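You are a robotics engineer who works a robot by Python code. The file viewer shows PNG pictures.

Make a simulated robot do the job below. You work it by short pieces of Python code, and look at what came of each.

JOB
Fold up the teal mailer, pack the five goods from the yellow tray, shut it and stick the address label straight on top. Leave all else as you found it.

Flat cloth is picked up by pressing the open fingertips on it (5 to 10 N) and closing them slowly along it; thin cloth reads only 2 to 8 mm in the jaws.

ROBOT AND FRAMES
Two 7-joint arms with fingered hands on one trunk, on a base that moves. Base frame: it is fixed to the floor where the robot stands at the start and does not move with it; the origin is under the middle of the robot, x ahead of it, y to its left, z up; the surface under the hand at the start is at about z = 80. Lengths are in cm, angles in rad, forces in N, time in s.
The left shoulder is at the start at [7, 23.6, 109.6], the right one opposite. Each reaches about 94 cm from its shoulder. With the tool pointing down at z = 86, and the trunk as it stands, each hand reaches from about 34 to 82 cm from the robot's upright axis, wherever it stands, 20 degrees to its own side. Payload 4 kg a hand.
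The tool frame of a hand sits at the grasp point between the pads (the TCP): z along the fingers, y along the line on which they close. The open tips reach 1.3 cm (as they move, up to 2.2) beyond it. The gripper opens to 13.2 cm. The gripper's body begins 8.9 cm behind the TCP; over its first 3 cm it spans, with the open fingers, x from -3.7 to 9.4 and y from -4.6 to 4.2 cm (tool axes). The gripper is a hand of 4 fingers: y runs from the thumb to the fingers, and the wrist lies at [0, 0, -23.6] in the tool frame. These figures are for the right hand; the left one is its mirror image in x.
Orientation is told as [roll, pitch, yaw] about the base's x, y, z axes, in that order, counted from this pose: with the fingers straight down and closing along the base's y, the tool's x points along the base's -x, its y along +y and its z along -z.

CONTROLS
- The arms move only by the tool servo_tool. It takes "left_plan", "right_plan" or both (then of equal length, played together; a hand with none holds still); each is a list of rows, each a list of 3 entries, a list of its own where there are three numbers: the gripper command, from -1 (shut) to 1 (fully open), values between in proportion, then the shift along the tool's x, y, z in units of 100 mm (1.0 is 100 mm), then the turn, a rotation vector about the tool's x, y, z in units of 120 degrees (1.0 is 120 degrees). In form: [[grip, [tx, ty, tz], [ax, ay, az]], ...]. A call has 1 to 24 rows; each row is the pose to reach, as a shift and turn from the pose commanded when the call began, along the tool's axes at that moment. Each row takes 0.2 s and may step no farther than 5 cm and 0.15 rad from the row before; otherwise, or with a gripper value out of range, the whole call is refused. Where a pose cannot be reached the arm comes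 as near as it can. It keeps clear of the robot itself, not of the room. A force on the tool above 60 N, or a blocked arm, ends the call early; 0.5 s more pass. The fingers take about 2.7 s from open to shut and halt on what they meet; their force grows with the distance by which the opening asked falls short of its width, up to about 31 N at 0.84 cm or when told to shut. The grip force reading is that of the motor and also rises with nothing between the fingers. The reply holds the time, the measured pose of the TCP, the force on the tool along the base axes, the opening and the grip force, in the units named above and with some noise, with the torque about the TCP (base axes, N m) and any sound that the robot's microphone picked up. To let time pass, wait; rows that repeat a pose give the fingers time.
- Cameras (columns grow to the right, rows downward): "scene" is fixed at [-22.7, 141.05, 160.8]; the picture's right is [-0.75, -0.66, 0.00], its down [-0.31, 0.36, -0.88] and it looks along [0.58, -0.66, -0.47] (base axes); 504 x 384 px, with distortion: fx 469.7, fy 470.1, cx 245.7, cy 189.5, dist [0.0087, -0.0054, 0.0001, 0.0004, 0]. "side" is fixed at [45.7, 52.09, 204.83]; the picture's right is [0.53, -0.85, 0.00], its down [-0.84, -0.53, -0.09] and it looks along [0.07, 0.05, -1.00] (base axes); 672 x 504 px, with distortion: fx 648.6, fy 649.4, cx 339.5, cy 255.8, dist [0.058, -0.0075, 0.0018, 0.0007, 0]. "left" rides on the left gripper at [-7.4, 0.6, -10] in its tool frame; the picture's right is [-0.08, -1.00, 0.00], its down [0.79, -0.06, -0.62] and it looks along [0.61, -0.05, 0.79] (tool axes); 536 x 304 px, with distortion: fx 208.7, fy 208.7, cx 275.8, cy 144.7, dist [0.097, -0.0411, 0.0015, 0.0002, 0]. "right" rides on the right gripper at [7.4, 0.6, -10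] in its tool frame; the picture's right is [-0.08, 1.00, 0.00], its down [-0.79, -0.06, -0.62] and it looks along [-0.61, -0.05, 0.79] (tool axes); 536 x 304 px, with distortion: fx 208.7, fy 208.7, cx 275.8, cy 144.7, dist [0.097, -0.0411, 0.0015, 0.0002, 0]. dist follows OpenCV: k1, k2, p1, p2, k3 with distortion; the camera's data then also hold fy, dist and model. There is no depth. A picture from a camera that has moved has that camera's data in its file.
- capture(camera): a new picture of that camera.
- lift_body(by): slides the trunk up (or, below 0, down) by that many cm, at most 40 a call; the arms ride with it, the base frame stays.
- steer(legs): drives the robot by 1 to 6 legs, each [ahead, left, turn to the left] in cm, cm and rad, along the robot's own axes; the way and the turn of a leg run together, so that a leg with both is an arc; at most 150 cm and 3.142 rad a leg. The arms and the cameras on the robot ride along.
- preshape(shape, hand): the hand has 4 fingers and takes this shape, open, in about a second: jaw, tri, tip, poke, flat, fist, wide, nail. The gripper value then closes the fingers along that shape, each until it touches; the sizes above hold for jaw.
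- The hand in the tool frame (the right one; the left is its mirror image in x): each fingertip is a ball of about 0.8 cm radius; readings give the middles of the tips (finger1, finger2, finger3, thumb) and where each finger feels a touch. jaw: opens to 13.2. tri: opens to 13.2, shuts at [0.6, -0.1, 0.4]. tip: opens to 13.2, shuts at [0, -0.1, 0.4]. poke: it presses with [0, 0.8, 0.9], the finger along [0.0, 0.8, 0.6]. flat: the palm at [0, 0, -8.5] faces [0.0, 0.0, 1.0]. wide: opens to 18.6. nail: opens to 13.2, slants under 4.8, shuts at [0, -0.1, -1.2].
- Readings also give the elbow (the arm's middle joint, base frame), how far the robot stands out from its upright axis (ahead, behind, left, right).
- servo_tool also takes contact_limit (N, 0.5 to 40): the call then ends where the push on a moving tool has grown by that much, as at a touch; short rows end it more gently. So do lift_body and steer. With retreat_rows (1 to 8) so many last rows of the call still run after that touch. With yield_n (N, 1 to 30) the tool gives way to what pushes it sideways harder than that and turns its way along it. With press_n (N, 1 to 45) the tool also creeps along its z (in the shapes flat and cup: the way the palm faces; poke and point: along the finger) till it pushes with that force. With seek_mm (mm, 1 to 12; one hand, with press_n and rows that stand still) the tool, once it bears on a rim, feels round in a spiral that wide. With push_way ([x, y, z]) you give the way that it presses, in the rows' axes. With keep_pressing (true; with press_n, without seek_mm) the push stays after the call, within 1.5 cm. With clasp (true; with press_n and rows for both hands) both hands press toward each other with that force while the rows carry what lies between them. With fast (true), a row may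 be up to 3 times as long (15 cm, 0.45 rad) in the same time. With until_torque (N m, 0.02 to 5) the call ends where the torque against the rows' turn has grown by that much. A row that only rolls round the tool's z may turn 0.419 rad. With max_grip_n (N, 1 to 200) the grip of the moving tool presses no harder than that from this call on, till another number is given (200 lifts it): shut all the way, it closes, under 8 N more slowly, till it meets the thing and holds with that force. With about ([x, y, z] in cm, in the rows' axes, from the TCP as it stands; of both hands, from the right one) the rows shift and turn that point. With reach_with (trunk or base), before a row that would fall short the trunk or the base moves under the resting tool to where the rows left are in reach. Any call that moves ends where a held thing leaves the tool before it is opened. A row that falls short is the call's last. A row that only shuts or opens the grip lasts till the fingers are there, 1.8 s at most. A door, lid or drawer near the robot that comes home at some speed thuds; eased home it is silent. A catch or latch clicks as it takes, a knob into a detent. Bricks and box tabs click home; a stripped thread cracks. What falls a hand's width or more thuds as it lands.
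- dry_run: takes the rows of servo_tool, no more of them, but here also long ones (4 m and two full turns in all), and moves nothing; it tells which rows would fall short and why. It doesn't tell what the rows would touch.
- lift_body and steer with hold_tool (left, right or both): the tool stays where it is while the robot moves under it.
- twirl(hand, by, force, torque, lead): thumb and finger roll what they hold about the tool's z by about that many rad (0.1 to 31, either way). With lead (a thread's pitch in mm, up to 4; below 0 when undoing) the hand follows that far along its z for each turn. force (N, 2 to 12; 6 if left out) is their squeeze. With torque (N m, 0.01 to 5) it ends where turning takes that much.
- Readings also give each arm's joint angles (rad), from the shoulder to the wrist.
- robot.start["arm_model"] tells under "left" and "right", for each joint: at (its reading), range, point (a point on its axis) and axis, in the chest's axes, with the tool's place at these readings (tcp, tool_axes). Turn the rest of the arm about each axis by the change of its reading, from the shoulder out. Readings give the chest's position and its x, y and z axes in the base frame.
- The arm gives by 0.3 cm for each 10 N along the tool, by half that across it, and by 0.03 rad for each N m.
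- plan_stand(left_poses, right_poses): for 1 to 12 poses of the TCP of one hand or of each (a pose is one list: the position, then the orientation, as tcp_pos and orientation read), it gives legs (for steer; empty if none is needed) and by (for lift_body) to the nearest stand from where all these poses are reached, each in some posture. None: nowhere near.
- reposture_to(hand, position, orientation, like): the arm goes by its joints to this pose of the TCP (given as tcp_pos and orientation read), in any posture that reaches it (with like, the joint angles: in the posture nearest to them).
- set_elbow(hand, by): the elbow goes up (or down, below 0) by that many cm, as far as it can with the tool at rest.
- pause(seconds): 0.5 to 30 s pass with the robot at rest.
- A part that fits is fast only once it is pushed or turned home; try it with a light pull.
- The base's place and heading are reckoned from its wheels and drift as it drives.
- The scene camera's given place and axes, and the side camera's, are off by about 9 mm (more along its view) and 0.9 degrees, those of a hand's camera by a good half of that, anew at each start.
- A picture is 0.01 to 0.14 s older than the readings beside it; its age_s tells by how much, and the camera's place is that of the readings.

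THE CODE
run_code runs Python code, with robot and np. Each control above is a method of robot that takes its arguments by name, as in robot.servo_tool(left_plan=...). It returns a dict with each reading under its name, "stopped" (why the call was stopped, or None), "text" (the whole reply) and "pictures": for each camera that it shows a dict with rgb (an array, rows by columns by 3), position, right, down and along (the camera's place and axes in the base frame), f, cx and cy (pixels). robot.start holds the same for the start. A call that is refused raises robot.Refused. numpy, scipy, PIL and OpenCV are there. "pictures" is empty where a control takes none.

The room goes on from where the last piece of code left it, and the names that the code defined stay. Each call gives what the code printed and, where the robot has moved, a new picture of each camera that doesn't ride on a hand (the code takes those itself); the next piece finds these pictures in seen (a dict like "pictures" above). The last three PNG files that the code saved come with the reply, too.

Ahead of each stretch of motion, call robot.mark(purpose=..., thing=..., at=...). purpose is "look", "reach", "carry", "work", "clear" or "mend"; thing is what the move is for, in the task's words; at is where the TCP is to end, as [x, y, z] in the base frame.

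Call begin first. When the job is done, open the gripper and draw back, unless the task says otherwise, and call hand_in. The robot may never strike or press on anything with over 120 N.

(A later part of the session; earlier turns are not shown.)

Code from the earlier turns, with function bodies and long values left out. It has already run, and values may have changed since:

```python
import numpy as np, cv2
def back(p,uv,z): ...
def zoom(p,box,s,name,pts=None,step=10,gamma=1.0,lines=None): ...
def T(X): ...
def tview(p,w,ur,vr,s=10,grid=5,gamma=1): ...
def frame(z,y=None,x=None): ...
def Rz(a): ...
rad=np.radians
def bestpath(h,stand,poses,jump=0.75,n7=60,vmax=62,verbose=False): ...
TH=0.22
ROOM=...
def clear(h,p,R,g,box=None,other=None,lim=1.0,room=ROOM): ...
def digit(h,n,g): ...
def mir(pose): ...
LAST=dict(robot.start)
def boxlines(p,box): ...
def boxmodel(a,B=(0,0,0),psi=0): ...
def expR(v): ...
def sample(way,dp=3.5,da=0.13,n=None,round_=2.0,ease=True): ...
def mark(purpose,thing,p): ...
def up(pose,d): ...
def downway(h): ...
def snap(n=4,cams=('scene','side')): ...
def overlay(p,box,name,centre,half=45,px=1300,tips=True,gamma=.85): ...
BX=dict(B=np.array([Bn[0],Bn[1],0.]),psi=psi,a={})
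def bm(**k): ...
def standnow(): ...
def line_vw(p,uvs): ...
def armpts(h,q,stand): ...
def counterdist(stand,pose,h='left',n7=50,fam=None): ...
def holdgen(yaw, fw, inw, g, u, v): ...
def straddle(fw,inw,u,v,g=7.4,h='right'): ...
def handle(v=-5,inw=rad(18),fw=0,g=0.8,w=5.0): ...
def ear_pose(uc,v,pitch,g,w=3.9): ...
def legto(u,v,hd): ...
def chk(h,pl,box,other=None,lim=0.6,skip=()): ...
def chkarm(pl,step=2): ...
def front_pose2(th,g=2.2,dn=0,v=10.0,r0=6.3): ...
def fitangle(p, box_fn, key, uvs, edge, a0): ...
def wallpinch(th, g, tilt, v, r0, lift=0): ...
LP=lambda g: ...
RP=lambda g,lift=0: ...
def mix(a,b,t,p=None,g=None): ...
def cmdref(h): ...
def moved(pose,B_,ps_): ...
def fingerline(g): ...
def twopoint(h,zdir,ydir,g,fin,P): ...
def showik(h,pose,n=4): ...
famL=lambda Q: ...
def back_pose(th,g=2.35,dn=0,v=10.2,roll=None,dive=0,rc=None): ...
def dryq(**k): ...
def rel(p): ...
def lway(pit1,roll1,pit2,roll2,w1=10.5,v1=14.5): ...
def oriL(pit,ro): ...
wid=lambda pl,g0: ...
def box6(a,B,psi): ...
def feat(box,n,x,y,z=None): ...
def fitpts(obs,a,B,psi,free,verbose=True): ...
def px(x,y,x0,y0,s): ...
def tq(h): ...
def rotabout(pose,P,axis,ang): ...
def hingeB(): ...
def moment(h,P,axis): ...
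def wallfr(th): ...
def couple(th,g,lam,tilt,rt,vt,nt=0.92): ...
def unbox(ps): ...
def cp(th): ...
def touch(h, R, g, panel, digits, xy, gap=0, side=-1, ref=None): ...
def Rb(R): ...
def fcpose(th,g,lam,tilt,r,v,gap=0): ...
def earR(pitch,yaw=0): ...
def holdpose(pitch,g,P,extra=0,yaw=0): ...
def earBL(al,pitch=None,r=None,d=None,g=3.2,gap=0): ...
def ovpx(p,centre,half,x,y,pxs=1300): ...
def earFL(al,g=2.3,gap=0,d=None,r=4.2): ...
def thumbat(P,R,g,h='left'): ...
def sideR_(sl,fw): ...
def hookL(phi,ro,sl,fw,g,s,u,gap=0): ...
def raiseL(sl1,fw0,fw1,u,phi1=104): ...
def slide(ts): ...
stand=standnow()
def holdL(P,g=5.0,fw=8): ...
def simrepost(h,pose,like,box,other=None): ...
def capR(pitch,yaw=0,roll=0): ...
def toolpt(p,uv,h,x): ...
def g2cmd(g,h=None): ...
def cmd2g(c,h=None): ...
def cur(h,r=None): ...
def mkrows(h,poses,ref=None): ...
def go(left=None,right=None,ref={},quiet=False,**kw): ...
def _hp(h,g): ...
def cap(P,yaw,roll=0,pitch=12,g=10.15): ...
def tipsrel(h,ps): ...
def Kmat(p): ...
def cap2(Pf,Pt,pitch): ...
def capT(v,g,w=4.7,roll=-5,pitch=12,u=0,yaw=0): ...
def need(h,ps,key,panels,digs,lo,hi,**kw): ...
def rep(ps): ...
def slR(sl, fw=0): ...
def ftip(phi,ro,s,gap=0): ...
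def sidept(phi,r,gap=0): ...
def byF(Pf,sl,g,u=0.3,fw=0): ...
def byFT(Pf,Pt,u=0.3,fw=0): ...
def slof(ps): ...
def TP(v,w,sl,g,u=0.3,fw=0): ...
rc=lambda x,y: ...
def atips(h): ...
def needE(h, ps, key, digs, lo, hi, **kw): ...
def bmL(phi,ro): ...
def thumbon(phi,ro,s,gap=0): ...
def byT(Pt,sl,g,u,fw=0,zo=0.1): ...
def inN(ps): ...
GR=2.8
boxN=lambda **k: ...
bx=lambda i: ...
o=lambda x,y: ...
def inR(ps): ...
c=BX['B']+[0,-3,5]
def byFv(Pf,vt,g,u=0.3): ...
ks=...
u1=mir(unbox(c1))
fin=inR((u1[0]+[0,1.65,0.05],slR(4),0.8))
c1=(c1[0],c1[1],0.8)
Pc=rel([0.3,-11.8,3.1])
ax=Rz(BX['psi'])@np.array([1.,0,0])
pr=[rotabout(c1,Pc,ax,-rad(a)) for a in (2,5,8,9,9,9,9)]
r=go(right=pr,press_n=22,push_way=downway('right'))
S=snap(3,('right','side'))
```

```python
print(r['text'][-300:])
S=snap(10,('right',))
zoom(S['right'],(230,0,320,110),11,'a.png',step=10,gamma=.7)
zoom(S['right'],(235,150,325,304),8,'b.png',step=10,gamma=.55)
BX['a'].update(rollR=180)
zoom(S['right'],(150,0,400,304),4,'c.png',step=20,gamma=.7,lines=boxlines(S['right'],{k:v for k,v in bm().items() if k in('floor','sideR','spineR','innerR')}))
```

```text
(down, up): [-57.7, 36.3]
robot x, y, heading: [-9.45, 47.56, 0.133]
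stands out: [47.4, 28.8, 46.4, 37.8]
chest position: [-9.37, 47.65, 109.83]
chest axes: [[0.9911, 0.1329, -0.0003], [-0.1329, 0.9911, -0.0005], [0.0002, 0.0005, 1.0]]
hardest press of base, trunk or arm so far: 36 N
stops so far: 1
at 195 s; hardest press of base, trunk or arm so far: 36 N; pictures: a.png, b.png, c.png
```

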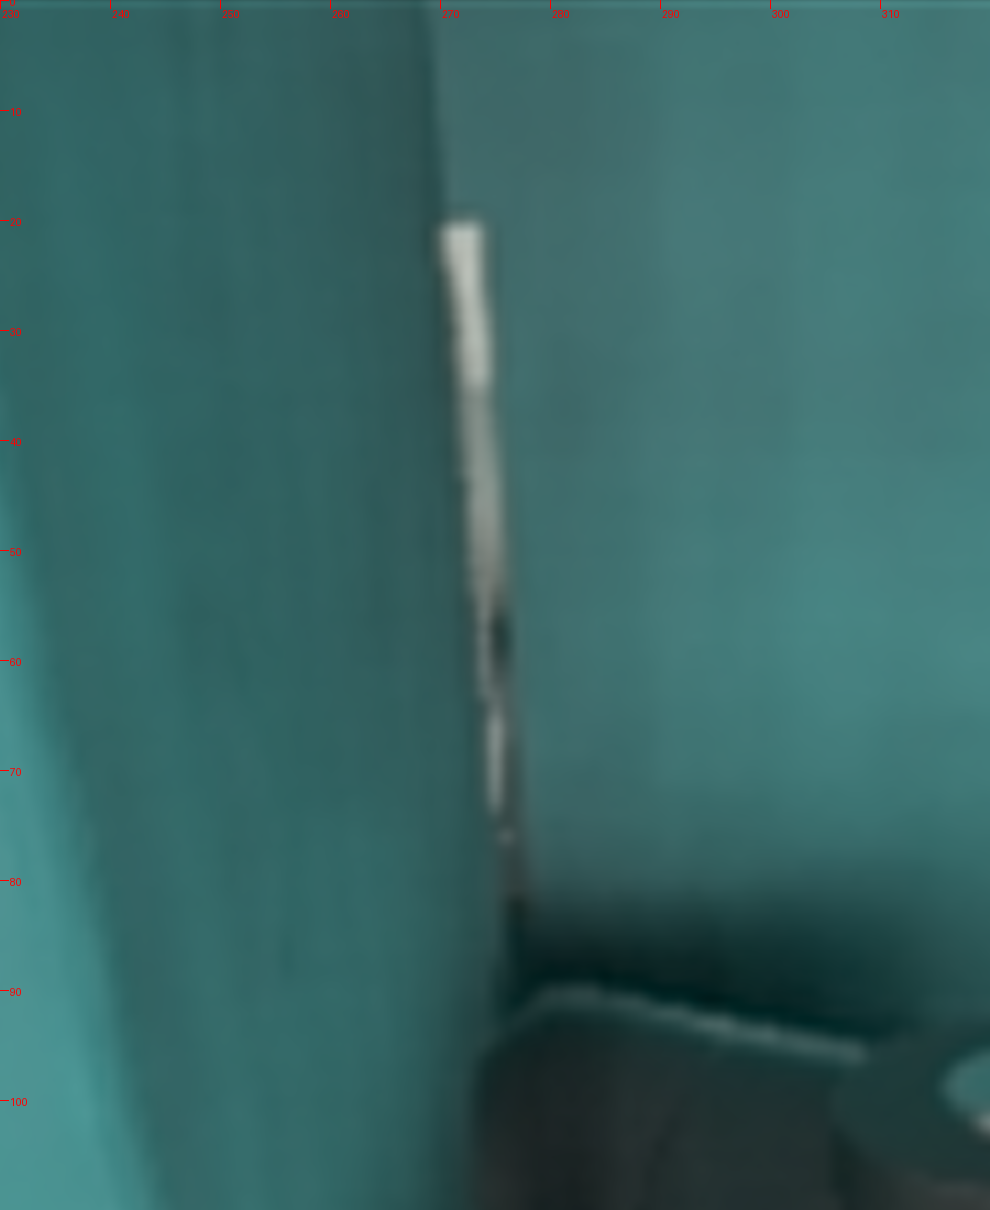

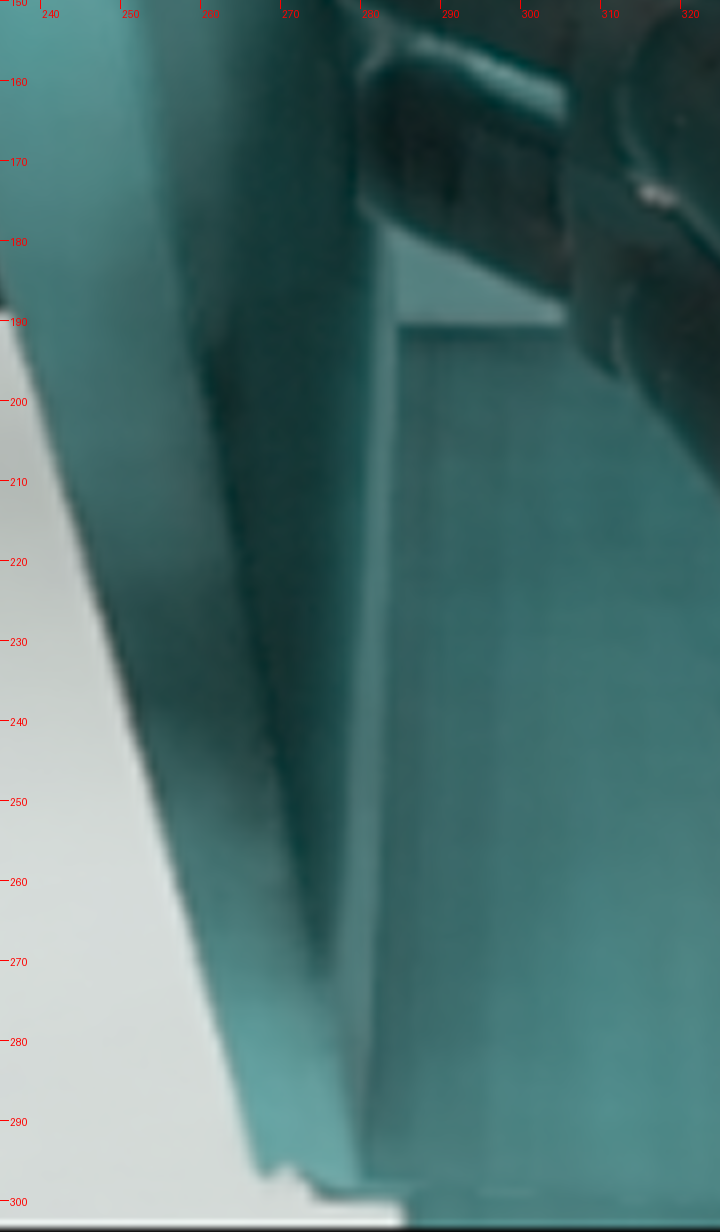

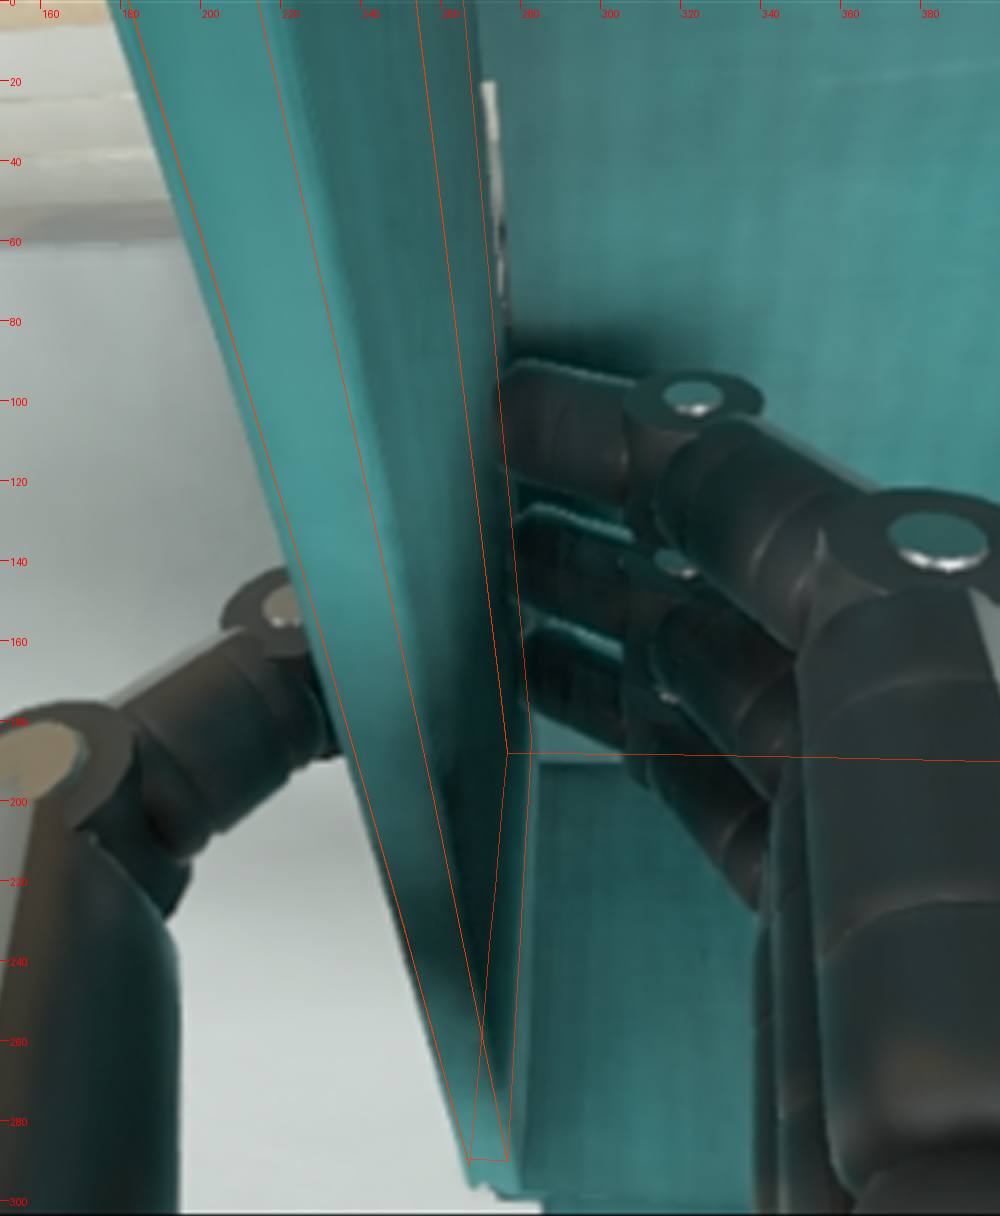

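```python
c1=cur('right'); c1=(c1[0],c1[1],0.8); Pc=rel([0.3,-11.8,2.7])
pr=[rotabout(c1,Pc,ax,-rad(a)) for a in (2,4,6,7,7,7)]
r=go(right=pr,press_n=30,push_way=downway('right'))
S=snap(6,('right',))
zoom(S['right'],(0,0,536,304),2.4,'c.png',step=20,gamma=.8)
zoom(S['right'],(230,0,320,110),11,'a.png',step=10,gamma=.7)
print(atips('left'),atips('right'),LAST['right_fingertips'],tq('right'))
```

```text
t 196.7 stopped: None
  left T [-11.54  10.88   2.04] z [ 0.    0.06 -1.  ] F [ 1.7  2.5 18.3] open 6.72 gf 0.0 q [ 2.09  0.52 -2.1   2.14 -1.19  0.24  1.58] elb [-19.  34.  44.]
  right T [-12.66 -10.98   2.76] z [ 0.   -0.2  -0.98] F [-2.6  1.2 31.2] open 1.51 gf 31.1 q [ 1.99  0.18 -1.92  1.94 -1.38  0.3   1.65] elb [-18. -31.  43.]
  > left_mean force: [0.97, 1.93, 18.0]
  > left_touch: [[-2.41, 4.44, 1.34], [-0.1, 4.32, 1.43], [2.23, 4.11, 1.48], -]
  > right_mean force: [-3.06, 1.39, 29.6]
  > right_touch: [[2.31, 0.47, 0.26], [0.05, 0.32, 0.35], [-2.31, 0.2, 0.26], [0.02, -0.64, 0.06]]
  > right joints allow a turn about the tool's z of: [1.222, -4.887]
  > hardest press of base, trunk or arm so far: 36 N
  > stops so far: 1
[[-1.06, 6.51, 1.33], [1.18, 6.46, 1.23], [3.58, 6.61, 1.25], [1.25, 14.92, 2.03]] [[-2.16, -10.46, 2.24], [0.3, -10.42, 2.41], [2.5, -10.45, 2.39], [0.22, -12.53, 2.99]] [[2.35, 0.88, 0.34], [-0.11, 0.88, 0.17], [-2.31, 0.86, 0.21], [-0.03, -1.3, 0.04]] [ 0.116  0.081 -0.04 ]
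at 197 s; hardest press of base, trunk or arm so far: 36 N; pictures: scene, side, c.png, a.png
```

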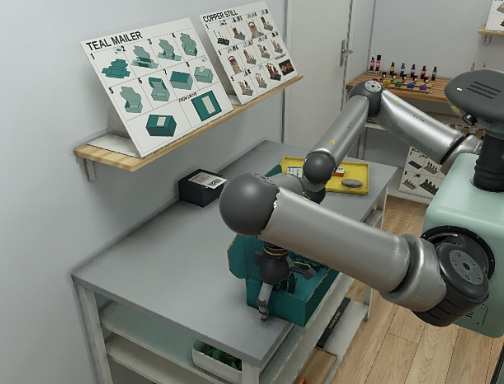

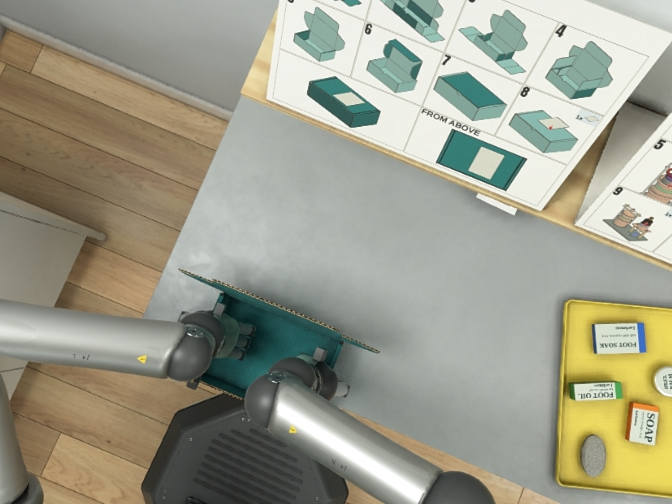

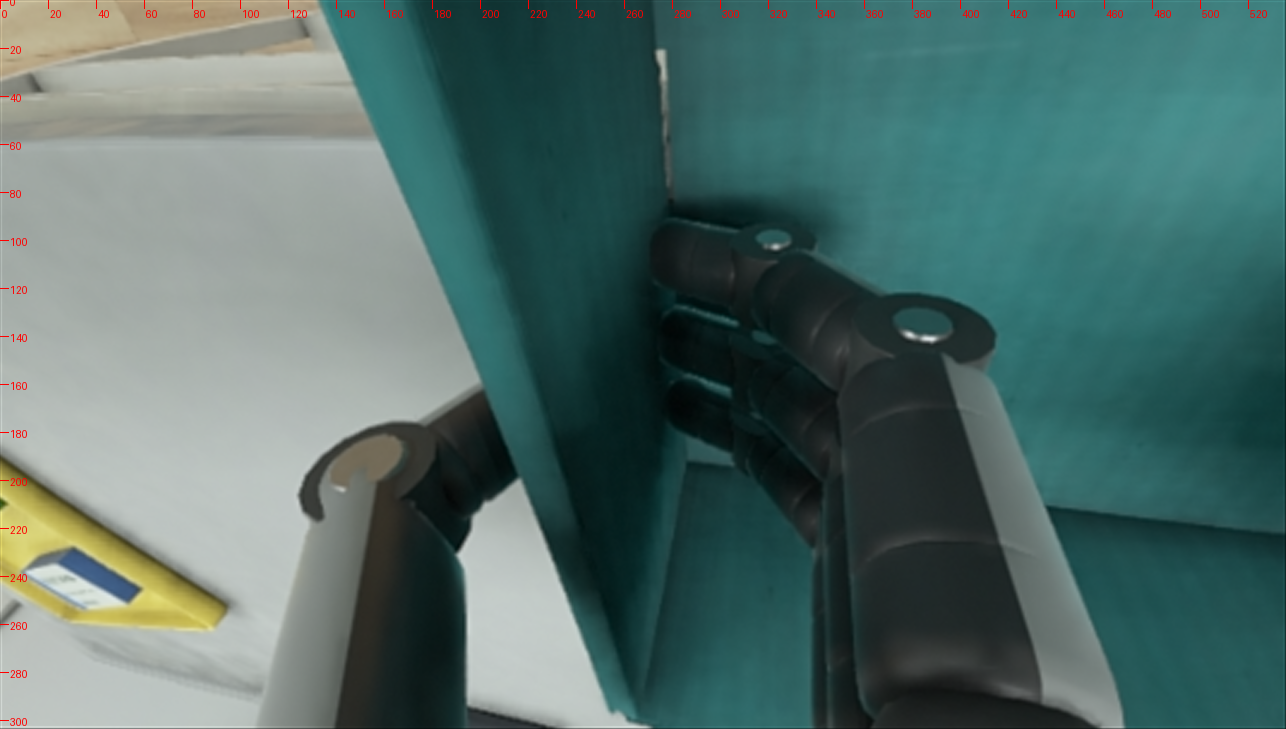

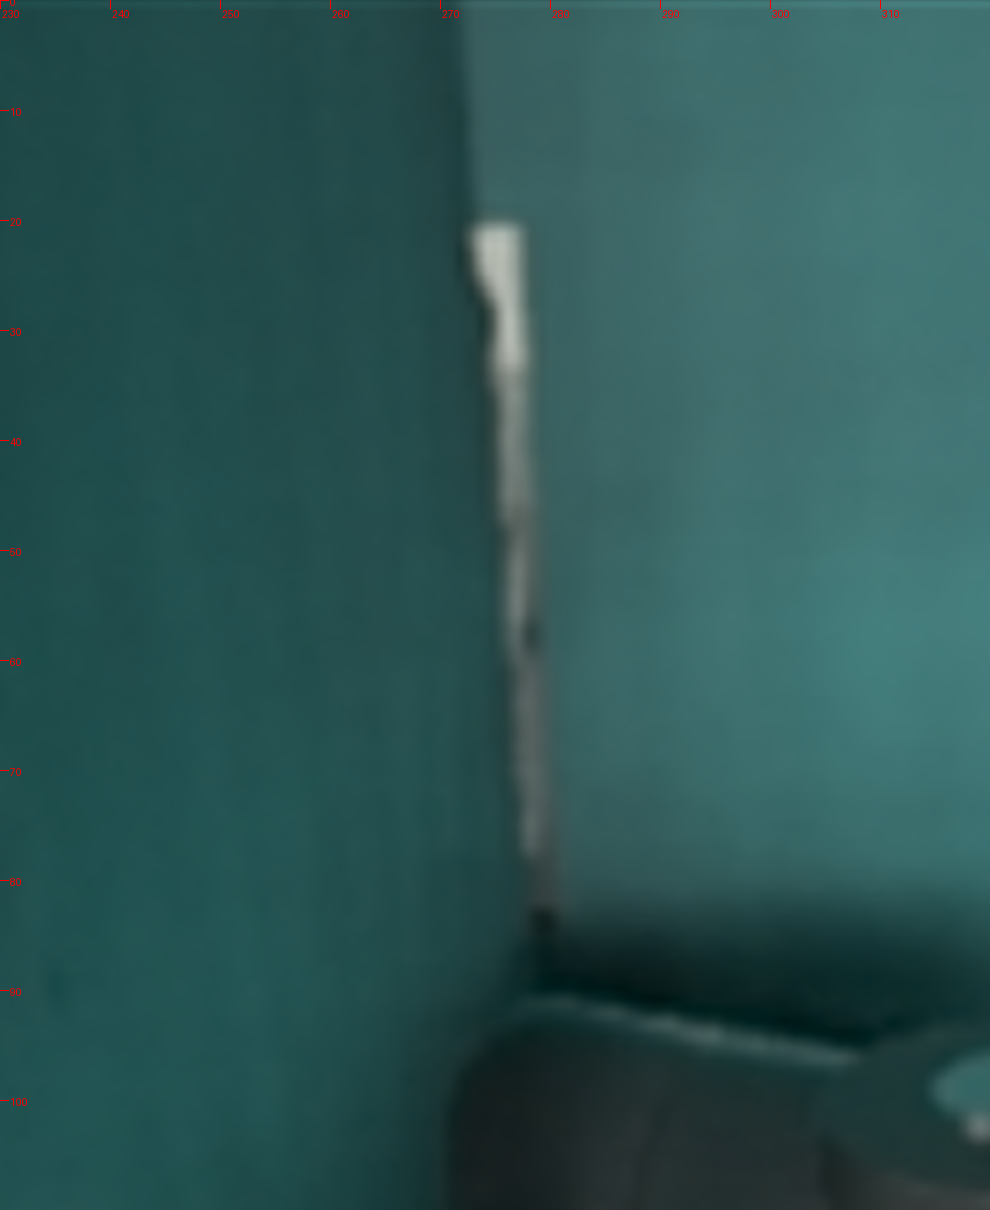

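```python
_cap=robot.capture
HEARD=[]
def avg(c,n=8):
    ps=[]
    for _ in range(n):
        rr_=robot.capture(camera=c); ps.append(rr_['pictures'][c])
        if 'heard' in rr_['text']: print('capture:',[l for l in rr_['text'].split('\n') if 'heard' in l])
    p=dict(ps[-1]); p['rgbf']=np.mean([q['rgb'].astype(np.float32) for q in ps],0); p['rgb']=p['rgbf'].round().astype(np.uint8); return p
c1=cur('right'); c1=(c1[0],c1[1],0.8)
r=go(right=[c1]*5,press_n=15,push_way=downway('right'),max_grip_n=13)
S=snap(6,('right',))
zoom(S['right'],(0,0,536,304),2.4,'c.png',step=20,gamma=.8)
zoom(S['right'],(230,0,320,110),11,'a.png',step=10,gamma=.7)
print(atips('left'),atips('right'),LAST['right_fingertips'],tq('right'))
print(robot.capture(camera='side')['text'][:600])
```

```text
t 197.9 stopped: None
  left T [-11.52  10.89   2.04] z [ 0.    0.06 -1.  ] F [ 0.1  2.1 17.3] open 6.75 gf 0.1 q [ 2.09  0.52 -2.1   2.15 -1.19  0.25  1.58] elb [-19.  34.  44.]
  right T [-12.59 -10.99   2.69] z [ 0.   -0.21 -0.98] F [-0.5  2.6 12.9] open 1.3 gf 13.2 q [ 1.99  0.18 -1.92  1.95 -1.38  0.3   1.65] elb [-18. -31.  43.]
  > left_mean force: [0.1, 2.13, 18.97]
  > left_touch: [[-2.3, 4.46, 1.41], [-0.06, 4.43, 1.38], [2.14, 4.24, 1.36], -]
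  > right_mean force: [-2.71, 1.78, 17.47]
  > right_touch: [[2.22, 0.51, 0.49], [0.01, 0.52, 0.54], [-2.27, 0.49, 0.49], [-0.05, -0.53, 0.07]]
  > right joints allow a turn about the tool's z of: [1.222, -4.887]
  > heard: click, click
  > hardest press of base, trunk or arm so far: 36 N
  > stops so far: 1
[[-1.05, 6.33, 1.24], [1.2, 6.47, 1.24], [3.57, 6.48, 1.26], [1.27, 14.94, 2.02]] [[-2.09, -10.26, 2.11], [0.28, -10.27, 2.19], [2.6, -10.37, 2.09], [0.31, -12.57, 2.79]] [[2.35, 1.1, 0.36], [-0.02, 1.06, 0.29], [-2.34, 0.98, 0.41], [-0.05, -1.31, 0.17]] [ 0.063  0.009 -0.01 ]
taken
at 198 s; hardest press of base, trunk or arm so far: 36 N; pictures: scene, side, c.png, a.png
```

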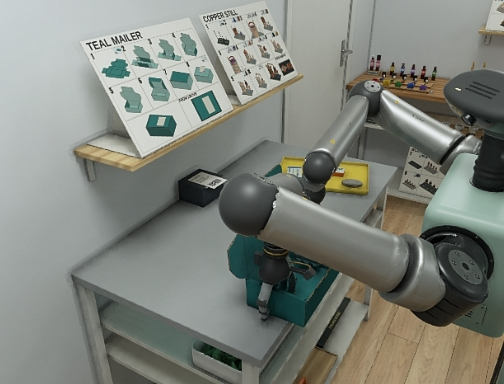

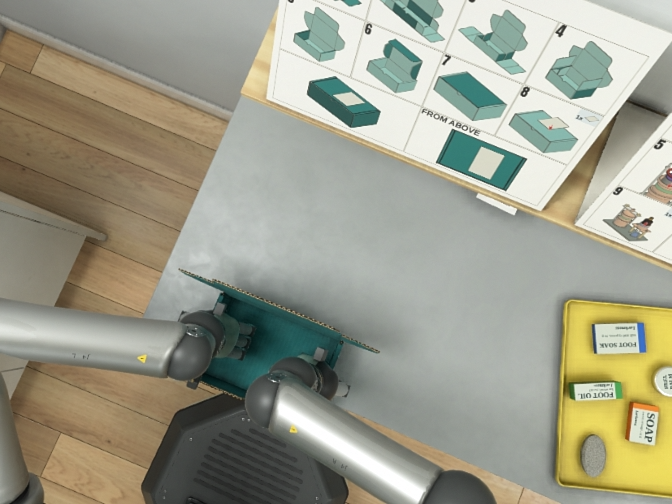

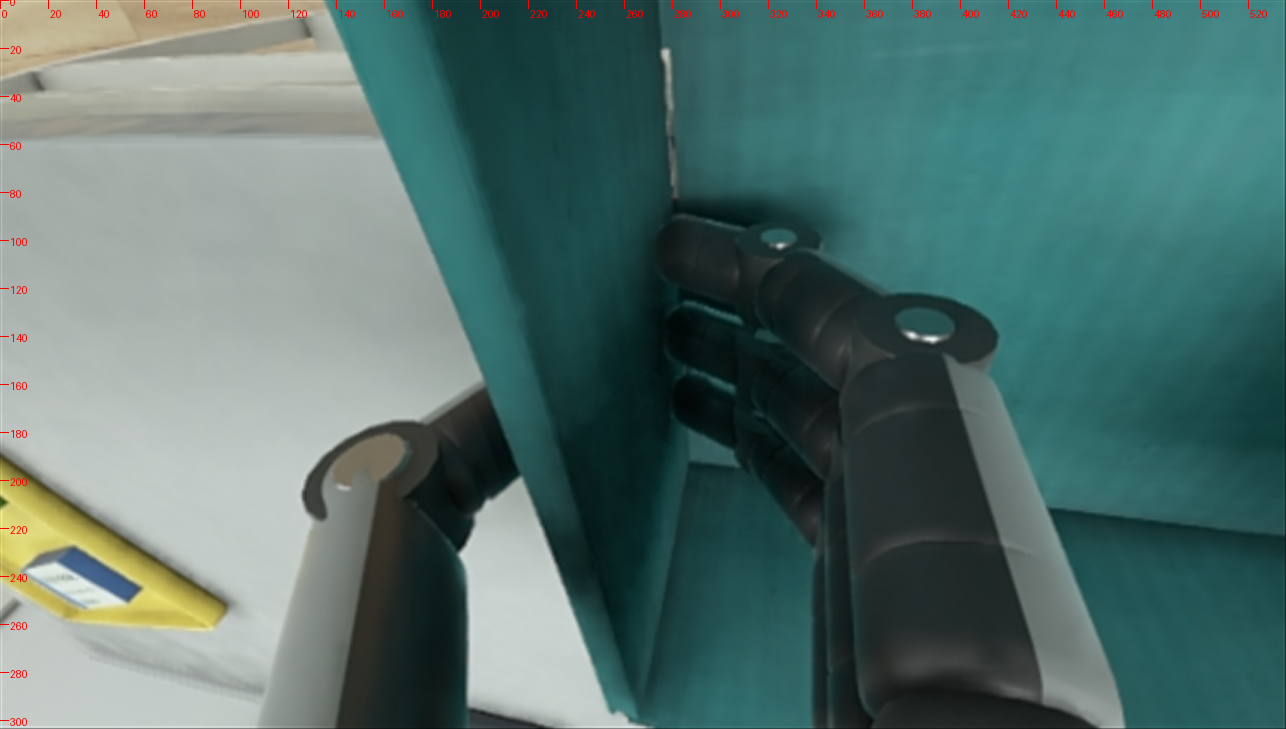

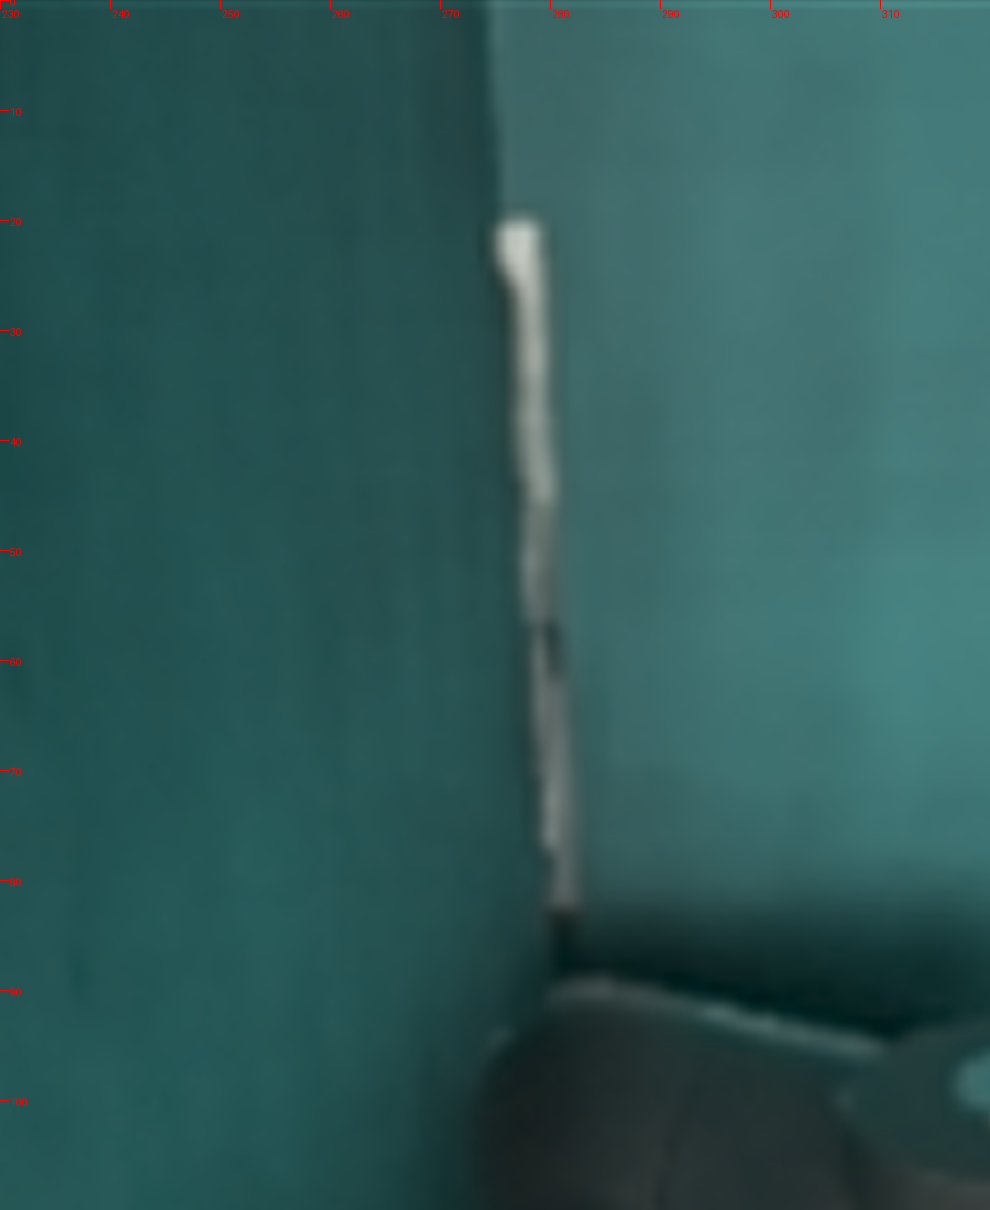

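```python
print([ (j['range']) for j in robot.start['arm_model']['right']['joints']] if 'joints' in robot.start['arm_model']['right'] else robot.start['arm_model']['right'])
S=snap(6,('scene','side'))
tview(S['side'],2.0,(-20,30),(-80,-30),s=24,grid=5).save('a.png')
zoom(S['scene'],(250,0,504,260),5,'b.png',step=20)
print(standnow(),stand)
```

```text
{'at': [2.23646, -0.05079, -1.92161, 1.23465, -1.46014, 0.74735, 1.20724], 'range': [[-1.15192, 2.96706], [-0.40143, 2.56563], [-2.56563, 2.56563], [0.03491, 2.51327], [-1.46608, 1.46608], [-2.00713, 2.00713], [-3.00197, 3.00197]], 'point': [[6.65, -16.42, 0.02], [6.65, -23.75, 0.01], [14.81, -23.23, 6.46], [34.42, -19.08, 20.59], [48.44, 5.38, 20.59], [53.46, 3.49, 14.85], [53.49, 3.51, 9.35]], 'axis': [[0.0, -1.0, -0.0018], [0.6201, 0.0014, -0.7845], [0.7835, 0.0497, 0.6194], [-0.596, 0.3419, 0.7265], [0.6817, -0.2626, 0.6828], [0.3559, 0.9345, 0.0042], [0.0056, 0.0024, -1.0]], 'slides': [False, False, False, False, False, False, False], 'tcp': [53.59, 3.55, -8.78], 'tool_axes': [[-1.0, 0.0002, -0.0056], [0.0002, 1.0, 0.0024], [0.0056, 0.0024, -1.0]]}
(np.float64(-55.46958725075182), np.float64(-2.6367353800470665), np.float64(-0.042383115043994134), np.float64(29.879999999999995)) (np.float64(-55.29995043458112), np.float64(-2.768353580154311), np.float64(-0.042383115043994134), np.float64(29.700000000000003))
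at 198 s; hardest press of base, trunk or arm so far: 36 N; pictures: a.png, b.png
```

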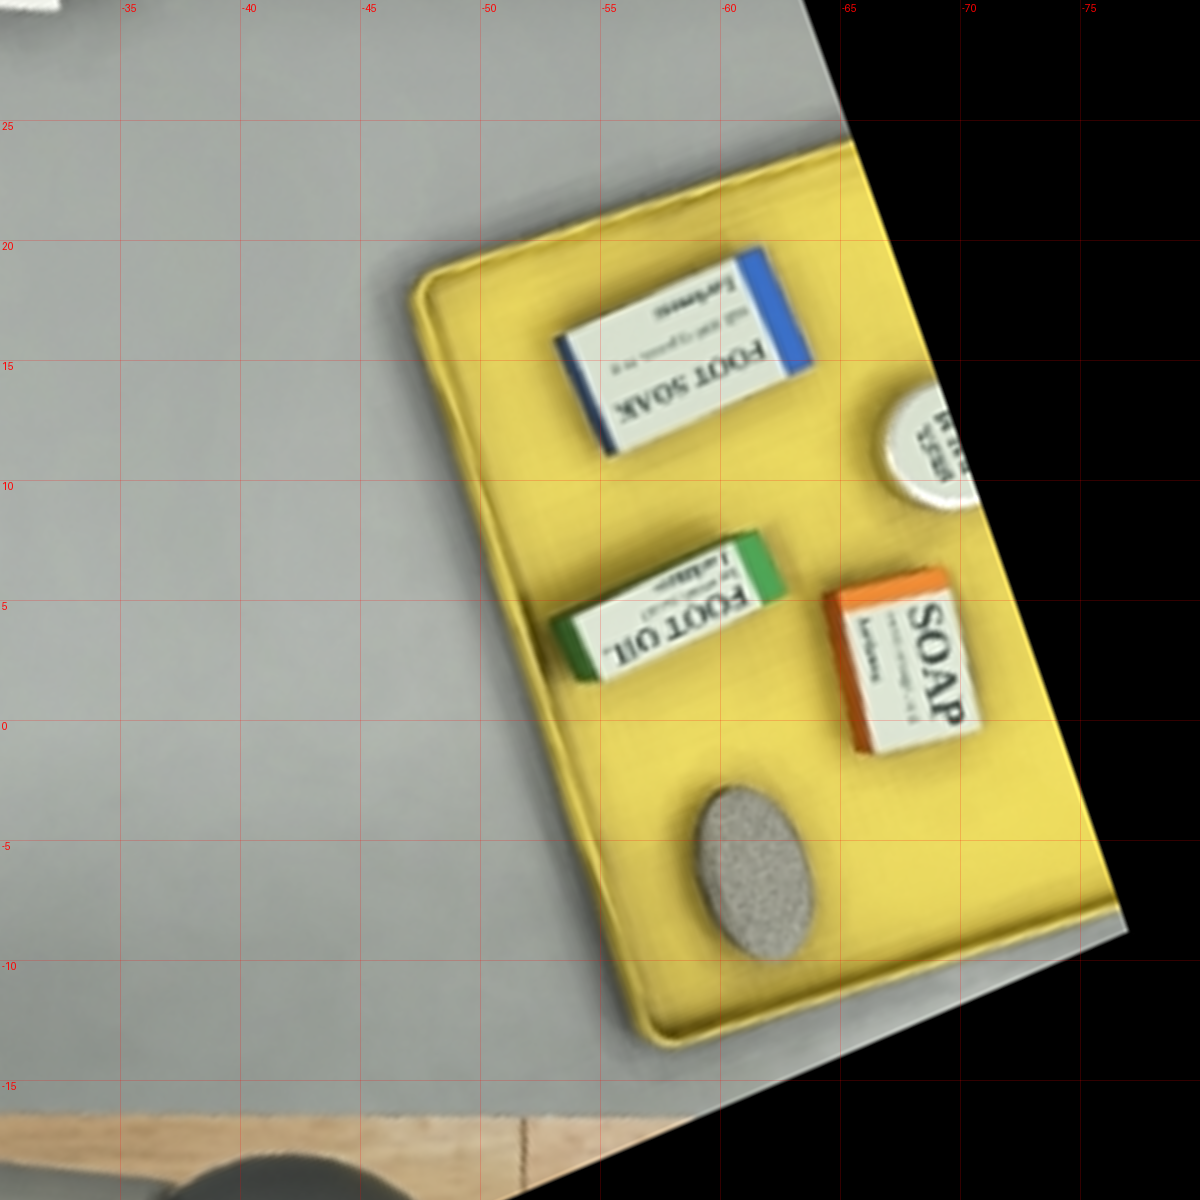

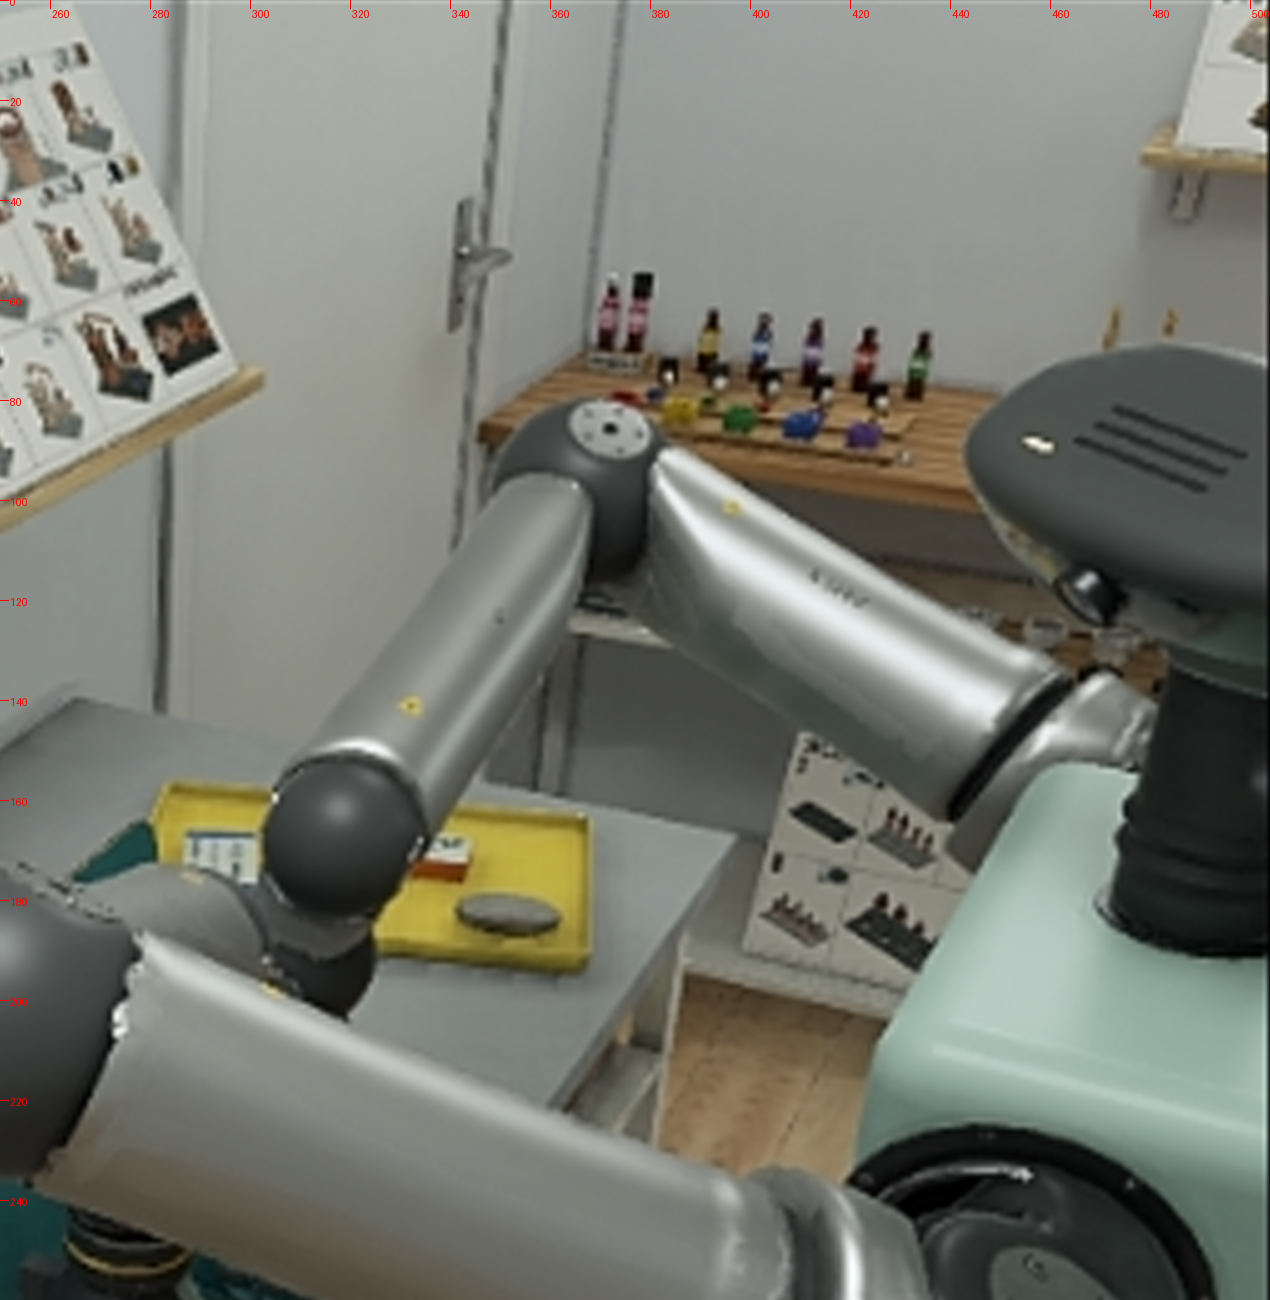

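```python
print('far bench foot',T(back(S['scene'],(390,194),0)).round(0),'far bench top corner',T(back(S['scene'],(346,86),90)).round(0))
ROOM['tray']=((-14,-80,0),(26,-47,3.0))
A0=dict(front=88,back=85,sideL=90,sideR=90,rollL=180,rollR=180,earBL=90,earFL=90,earBR=90,earFR=90)
def b0(**k): return boxmodel({**A0,**k})
def flapRot(yaw,pitch): # left hand, box axes: pointing in (-v), wrist behind by yaw, y to the back
    return Rz(-rad(yaw))@frame([0,-np.cos(rad(pitch)),-np.sin(rad(pitch))],y=[1,0,0])
def flapL(be,d,yaw,pitch,g,r=7.3,gap=0,lid=0):
    M=b0(dustL=be,lid=lid)['dustL'][0]; P=M[:3,:3]@np.array([15.55+r,10.75+d,-0.8-gap])+M[:3,3]
    R=flapRot(yaw,pitch); return (P-R@digit('left','th',g),R,g)
print(flapRot(10,18).round(2))
FK=[(0,5.6,12,18,3.6,1.6),(0,5.6,12,18,3.6,0),(25,5.7,9,18,3.6,0),(50,5.6,5,18,3.6,0),(75,5.3,0,18,3.6,0),(100,5.0,-3,18,3.6,0),(125,4.9,-3,18,3.4,0),(145,4.8,-3,18,2.4,0),(160,4.7,-3,18,1.7,0),(174,4.6,-3,18,1.1,0)]
FP=[flapL(be,d,y,p,g,gap=gap) for be,d,y,p,g,gap in FK]
for k,ps in zip(FK,FP):
    print(k[0],(ps[0]+ps[1]@digit('left','th',ps[2])).round(1),(ps[0]+ps[1]@digit('left','fm',ps[2])).round(1),[c_ for c_ in clear('left',*ps,b0(dustL=k[0]),None,1.0,room={})][:6])
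def tuckL(ta,g=0.95,d=3.5,v=8.0,lid=-3,yaw=0):
    M=b0(tuck=ta,lid=lid)['tuck'][0]; P=M[:3,:3]@np.array([30.37+d,v,TH/2])+M[:3,3]
    R=frame([0,-1,0],y=-M[:3,2]); return (P-R@np.array([0,-.1,.45]),R,g)
TPs=[tuckL(t) for t in (0,30,60,90,110)]
for t,ps in zip((0,30,60,90,110),TPs): print(t,ps[0].round(1),[c_ for c_ in clear('left',*ps,b0(tuck=t,lid=-3),None,1.0,room={}) if c_[2]!='tuck'][:6])
for du,dv in ((42.5,3),(48,3),(48,0),(52,3),(45,0)):
    st=(-du,-dv,0,29.8); out=[]
    for h,ps_l in (('right',[mir(p) for p in FP]),('left',FP),('left',TPs)):
        b,Q=bestpath(h,st,[(p[0],p[1]) for p in ps_l]); out.append((h,None if b is None else (round(b,2),Q[0].round(1).tolist())))
    print(du,dv,out)
```

```text
far bench foot [[  10. -212.  -80.]] far bench top corner [[  29. -151.   10.]]
[[ 0.05  0.98 -0.17]
 [ 0.3  -0.17 -0.94]
 [-0.95  0.   -0.31]]
0 [11.6 16.4 14.9] [18.8 14.7 14.9] [(0.9, 'th', 'dustL')]
0 [10.  16.4 15.1] [17.2 14.7 15. ] [(-0.5, 'th', 'dustL'), (0.0, 'thT', 'dustL')]
25 [ 7.5 16.3 15.3] [14.8 15.  15.3] [(-0.0, 'th', 'dustL'), (0.0, 'thT', 'dustL')]
50 [ 5.4 15.  15.5] [12.7 14.3 15.4] [(-0.0, 'thT', 'dustL'), (0.2, 'th', 'dustL')]
75 [ 4.2 13.  15.6] [11.6 12.9 15.5] [(-0.0, 'thT', 'dustL'), (0.4, 'th', 'dustL')]
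100 [ 4.  10.8 15.6] [11.4 11.1 15.6] [(0.0, 'thT', 'dustL'), (0.5, 'th', 'dustL')]
125 [ 4.5  8.7 15.5] [11.5  9.  15.5] [(-0.0, 'thT', 'dustL'), (0.6, 'th', 'dustL')]
145 [ 5.6  7.3 15.5] [10.6  7.5 15.4] [(-0.0, 'thT', 'dustL'), (0.4, 'fcT', 'lid'), (0.6, 'fmT', 'lid'), (0.6, 'th', 'dustL'), (0.7, 'foT', 'lid'), (0.8, 'fc', 'lid')]
160 [ 6.6  6.6 15.4] [10.2  6.7 15.3] [(-0.0, 'thT', 'dustL'), (0.1, 'fcT', 'lid'), (0.2, 'fmT', 'lid'), (0.4, 'foT', 'lid'), (0.5, 'fc', 'lid'), (0.6, 'fm', 'lid')]
174 [ 7.7  6.3 15.3] [10.1  6.3 15.2] [(-0.1, 'fcT', 'lid'), (0.0, 'thT', 'dustL'), (0.1, 'fmT', 'lid'), (0.3, 'foT', 'lid'), (0.4, 'fc', 'lid'), (0.5, 'fcT', 'dustL')]
0 [11.1  8.4 26. ] [(0.7, 'foT', 'lid')]
30 [ 9.3  8.4 25.8] [(0.7, 'foT', 'lid')]
60 [ 7.8  8.4 24.8] [(0.7, 'foT', 'lid')]
90 [ 7.   8.4 23.1] [(-0.1, 'palm', 'dustL'), (0.7, 'foT', 'lid')]
110 [ 7.   8.4 21.9] [(-0.6, 'palm', 'dustL'), (0.7, 'foT', 'lid'), (0.7, 'th', 'dustL')]
42.5 3 [('right', (np.float64(0.4), [1.6, 0.9, -1.7, 1.4, -0.7, 1.2, 2.4])), ('left', (np.float64(0.41), [1.7, 0.9, -1.8, 1.3, -0.7, 1.3, 2.3])), ('left', (np.float64(0.31), [0.8, 0.8, -0.3, 1.7, -1.1, 0.8, 2.7]))]
48 3 [('right', (np.float64(0.41), [1.6, 0.7, -1.8, 1.0, -0.8, 1.3, 2.3])), ('left', (np.float64(0.49), [1.7, 0.7, -2.0, 1.0, -0.6, 1.5, 2.4])), ('left', (np.float64(0.39), [1.0, 0.8, -0.6, 1.5, -1.1, 0.8, 2.6]))]
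48 0 [('right', (np.float64(0.42), [1.7, 0.7, -1.9, 1.0, -0.6, 1.4, 2.4])), ('left', (np.float64(0.43), [1.7, 0.7, -1.9, 1.0, -0.6, 1.4, 2.4])), ('left', (np.float64(0.35), [1.0, 0.7, -0.5, 1.5, -1.1, 0.7, 2.6]))]
52 3 [('right', (np.float64(0.51), [1.6, 0.5, -1.9, 0.8, -0.5, 1.5, 2.5])), ('left', (np.float64(0.37), [1.6, 0.6, -2.0, 0.7, -0.3, 1.6, 2.6])), ('left', (np.float64(0.41), [1.2, 0.8, -0.9, 1.3, -1.0, 1.0, 2.6]))]
45 0 [('right', (np.float64(0.41), [1.7, 0.8, -1.8, 1.2, -0.8, 1.3, 2.3])), ('left', (np.float64(0.41), [1.7, 0.8, -1.8, 1.2, -0.8, 1.3, 2.3])), ('left', (np.float64(0.31), [0.9, 0.8, -0.5, 1.7, -1.0, 0.7, 2.7]))]
at 198 s; hardest press of base, trunk or arm so far: 36 N; pictures: none, as the robot has not moved
```

```python
BX['a'].update(A0)
cl=cur('left'); cr=cur('right'); cr=(cr[0],cr[1],0.8)
DU=6.3
prof=[0.0,0.08,0.28,0.52,0.76,0.94,1.0,1.0]
zl=[0.4,0.42,0.42,0.42,0.42,0.42,0.7,1.2]; zr=[0.3,0.36,0.36,0.36,0.36,0.36,0.4,0.42]
pl_=[up(cl,[DU*t,0,z]) for t,z in zip(prof,zl)]; pr=[up(cr,[DU*t,0,z]) for t,z in zip(prof,zr)]
mark('carry','teal mailer',pr[-1][0]+[0,-28,0])
r=go(left=pl_,right=pr)
BX['B']=BX['B']+[DU,0,0]
S=snap(3,('side',))
overlay(S['side'],bm(),'a.png',BX['B']+[0,0,3],22)
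print(atips('left'),atips('right'))
```

```text
t 200.6 stopped: None
  left T [-5.28 10.87  2.51] z [ 0.    0.09 -1.  ] F [-0.3  0.1 -0.5] open 6.72 gf 0.0 q [ 2.08  0.45 -2.12  1.92 -1.22  0.3   1.42] elb [-18.  32.  44.]
  right T [ -6.34 -11.2    2.7 ] z [-0.   -0.21 -0.98] F [-2.   0.4  5.7] open 1.21 gf 12.9 q [ 2.06  0.1  -2.09  1.74 -1.26  0.4   1.48] elb [-18. -29.  45.]
  > right_touch: [[2.31, 0.43, 0.47], [-0.02, 0.5, 0.53], [-2.27, 0.49, 0.58], [0.02, -0.59, 0.03]]
  > left joints allow a turn about the tool's z of: [4.538, -1.571]
  > right joints allow a turn about the tool's z of: [1.571, -4.712]
  > hardest press of base, trunk or arm so far: 36 N
  > stops so far: 1
[[-1.07, 6.51, 1.66], [1.14, 6.47, 1.61], [3.51, 6.48, 1.64], [1.21, 14.92, 2.59]] [[-2.1, -10.52, 2.12], [0.24, -10.48, 2.07], [2.5, -10.49, 2.11], [0.26, -12.78, 2.81]]
at 201 s; hardest press of base, trunk or arm so far: 36 N; pictures: scene, side, a.png
```

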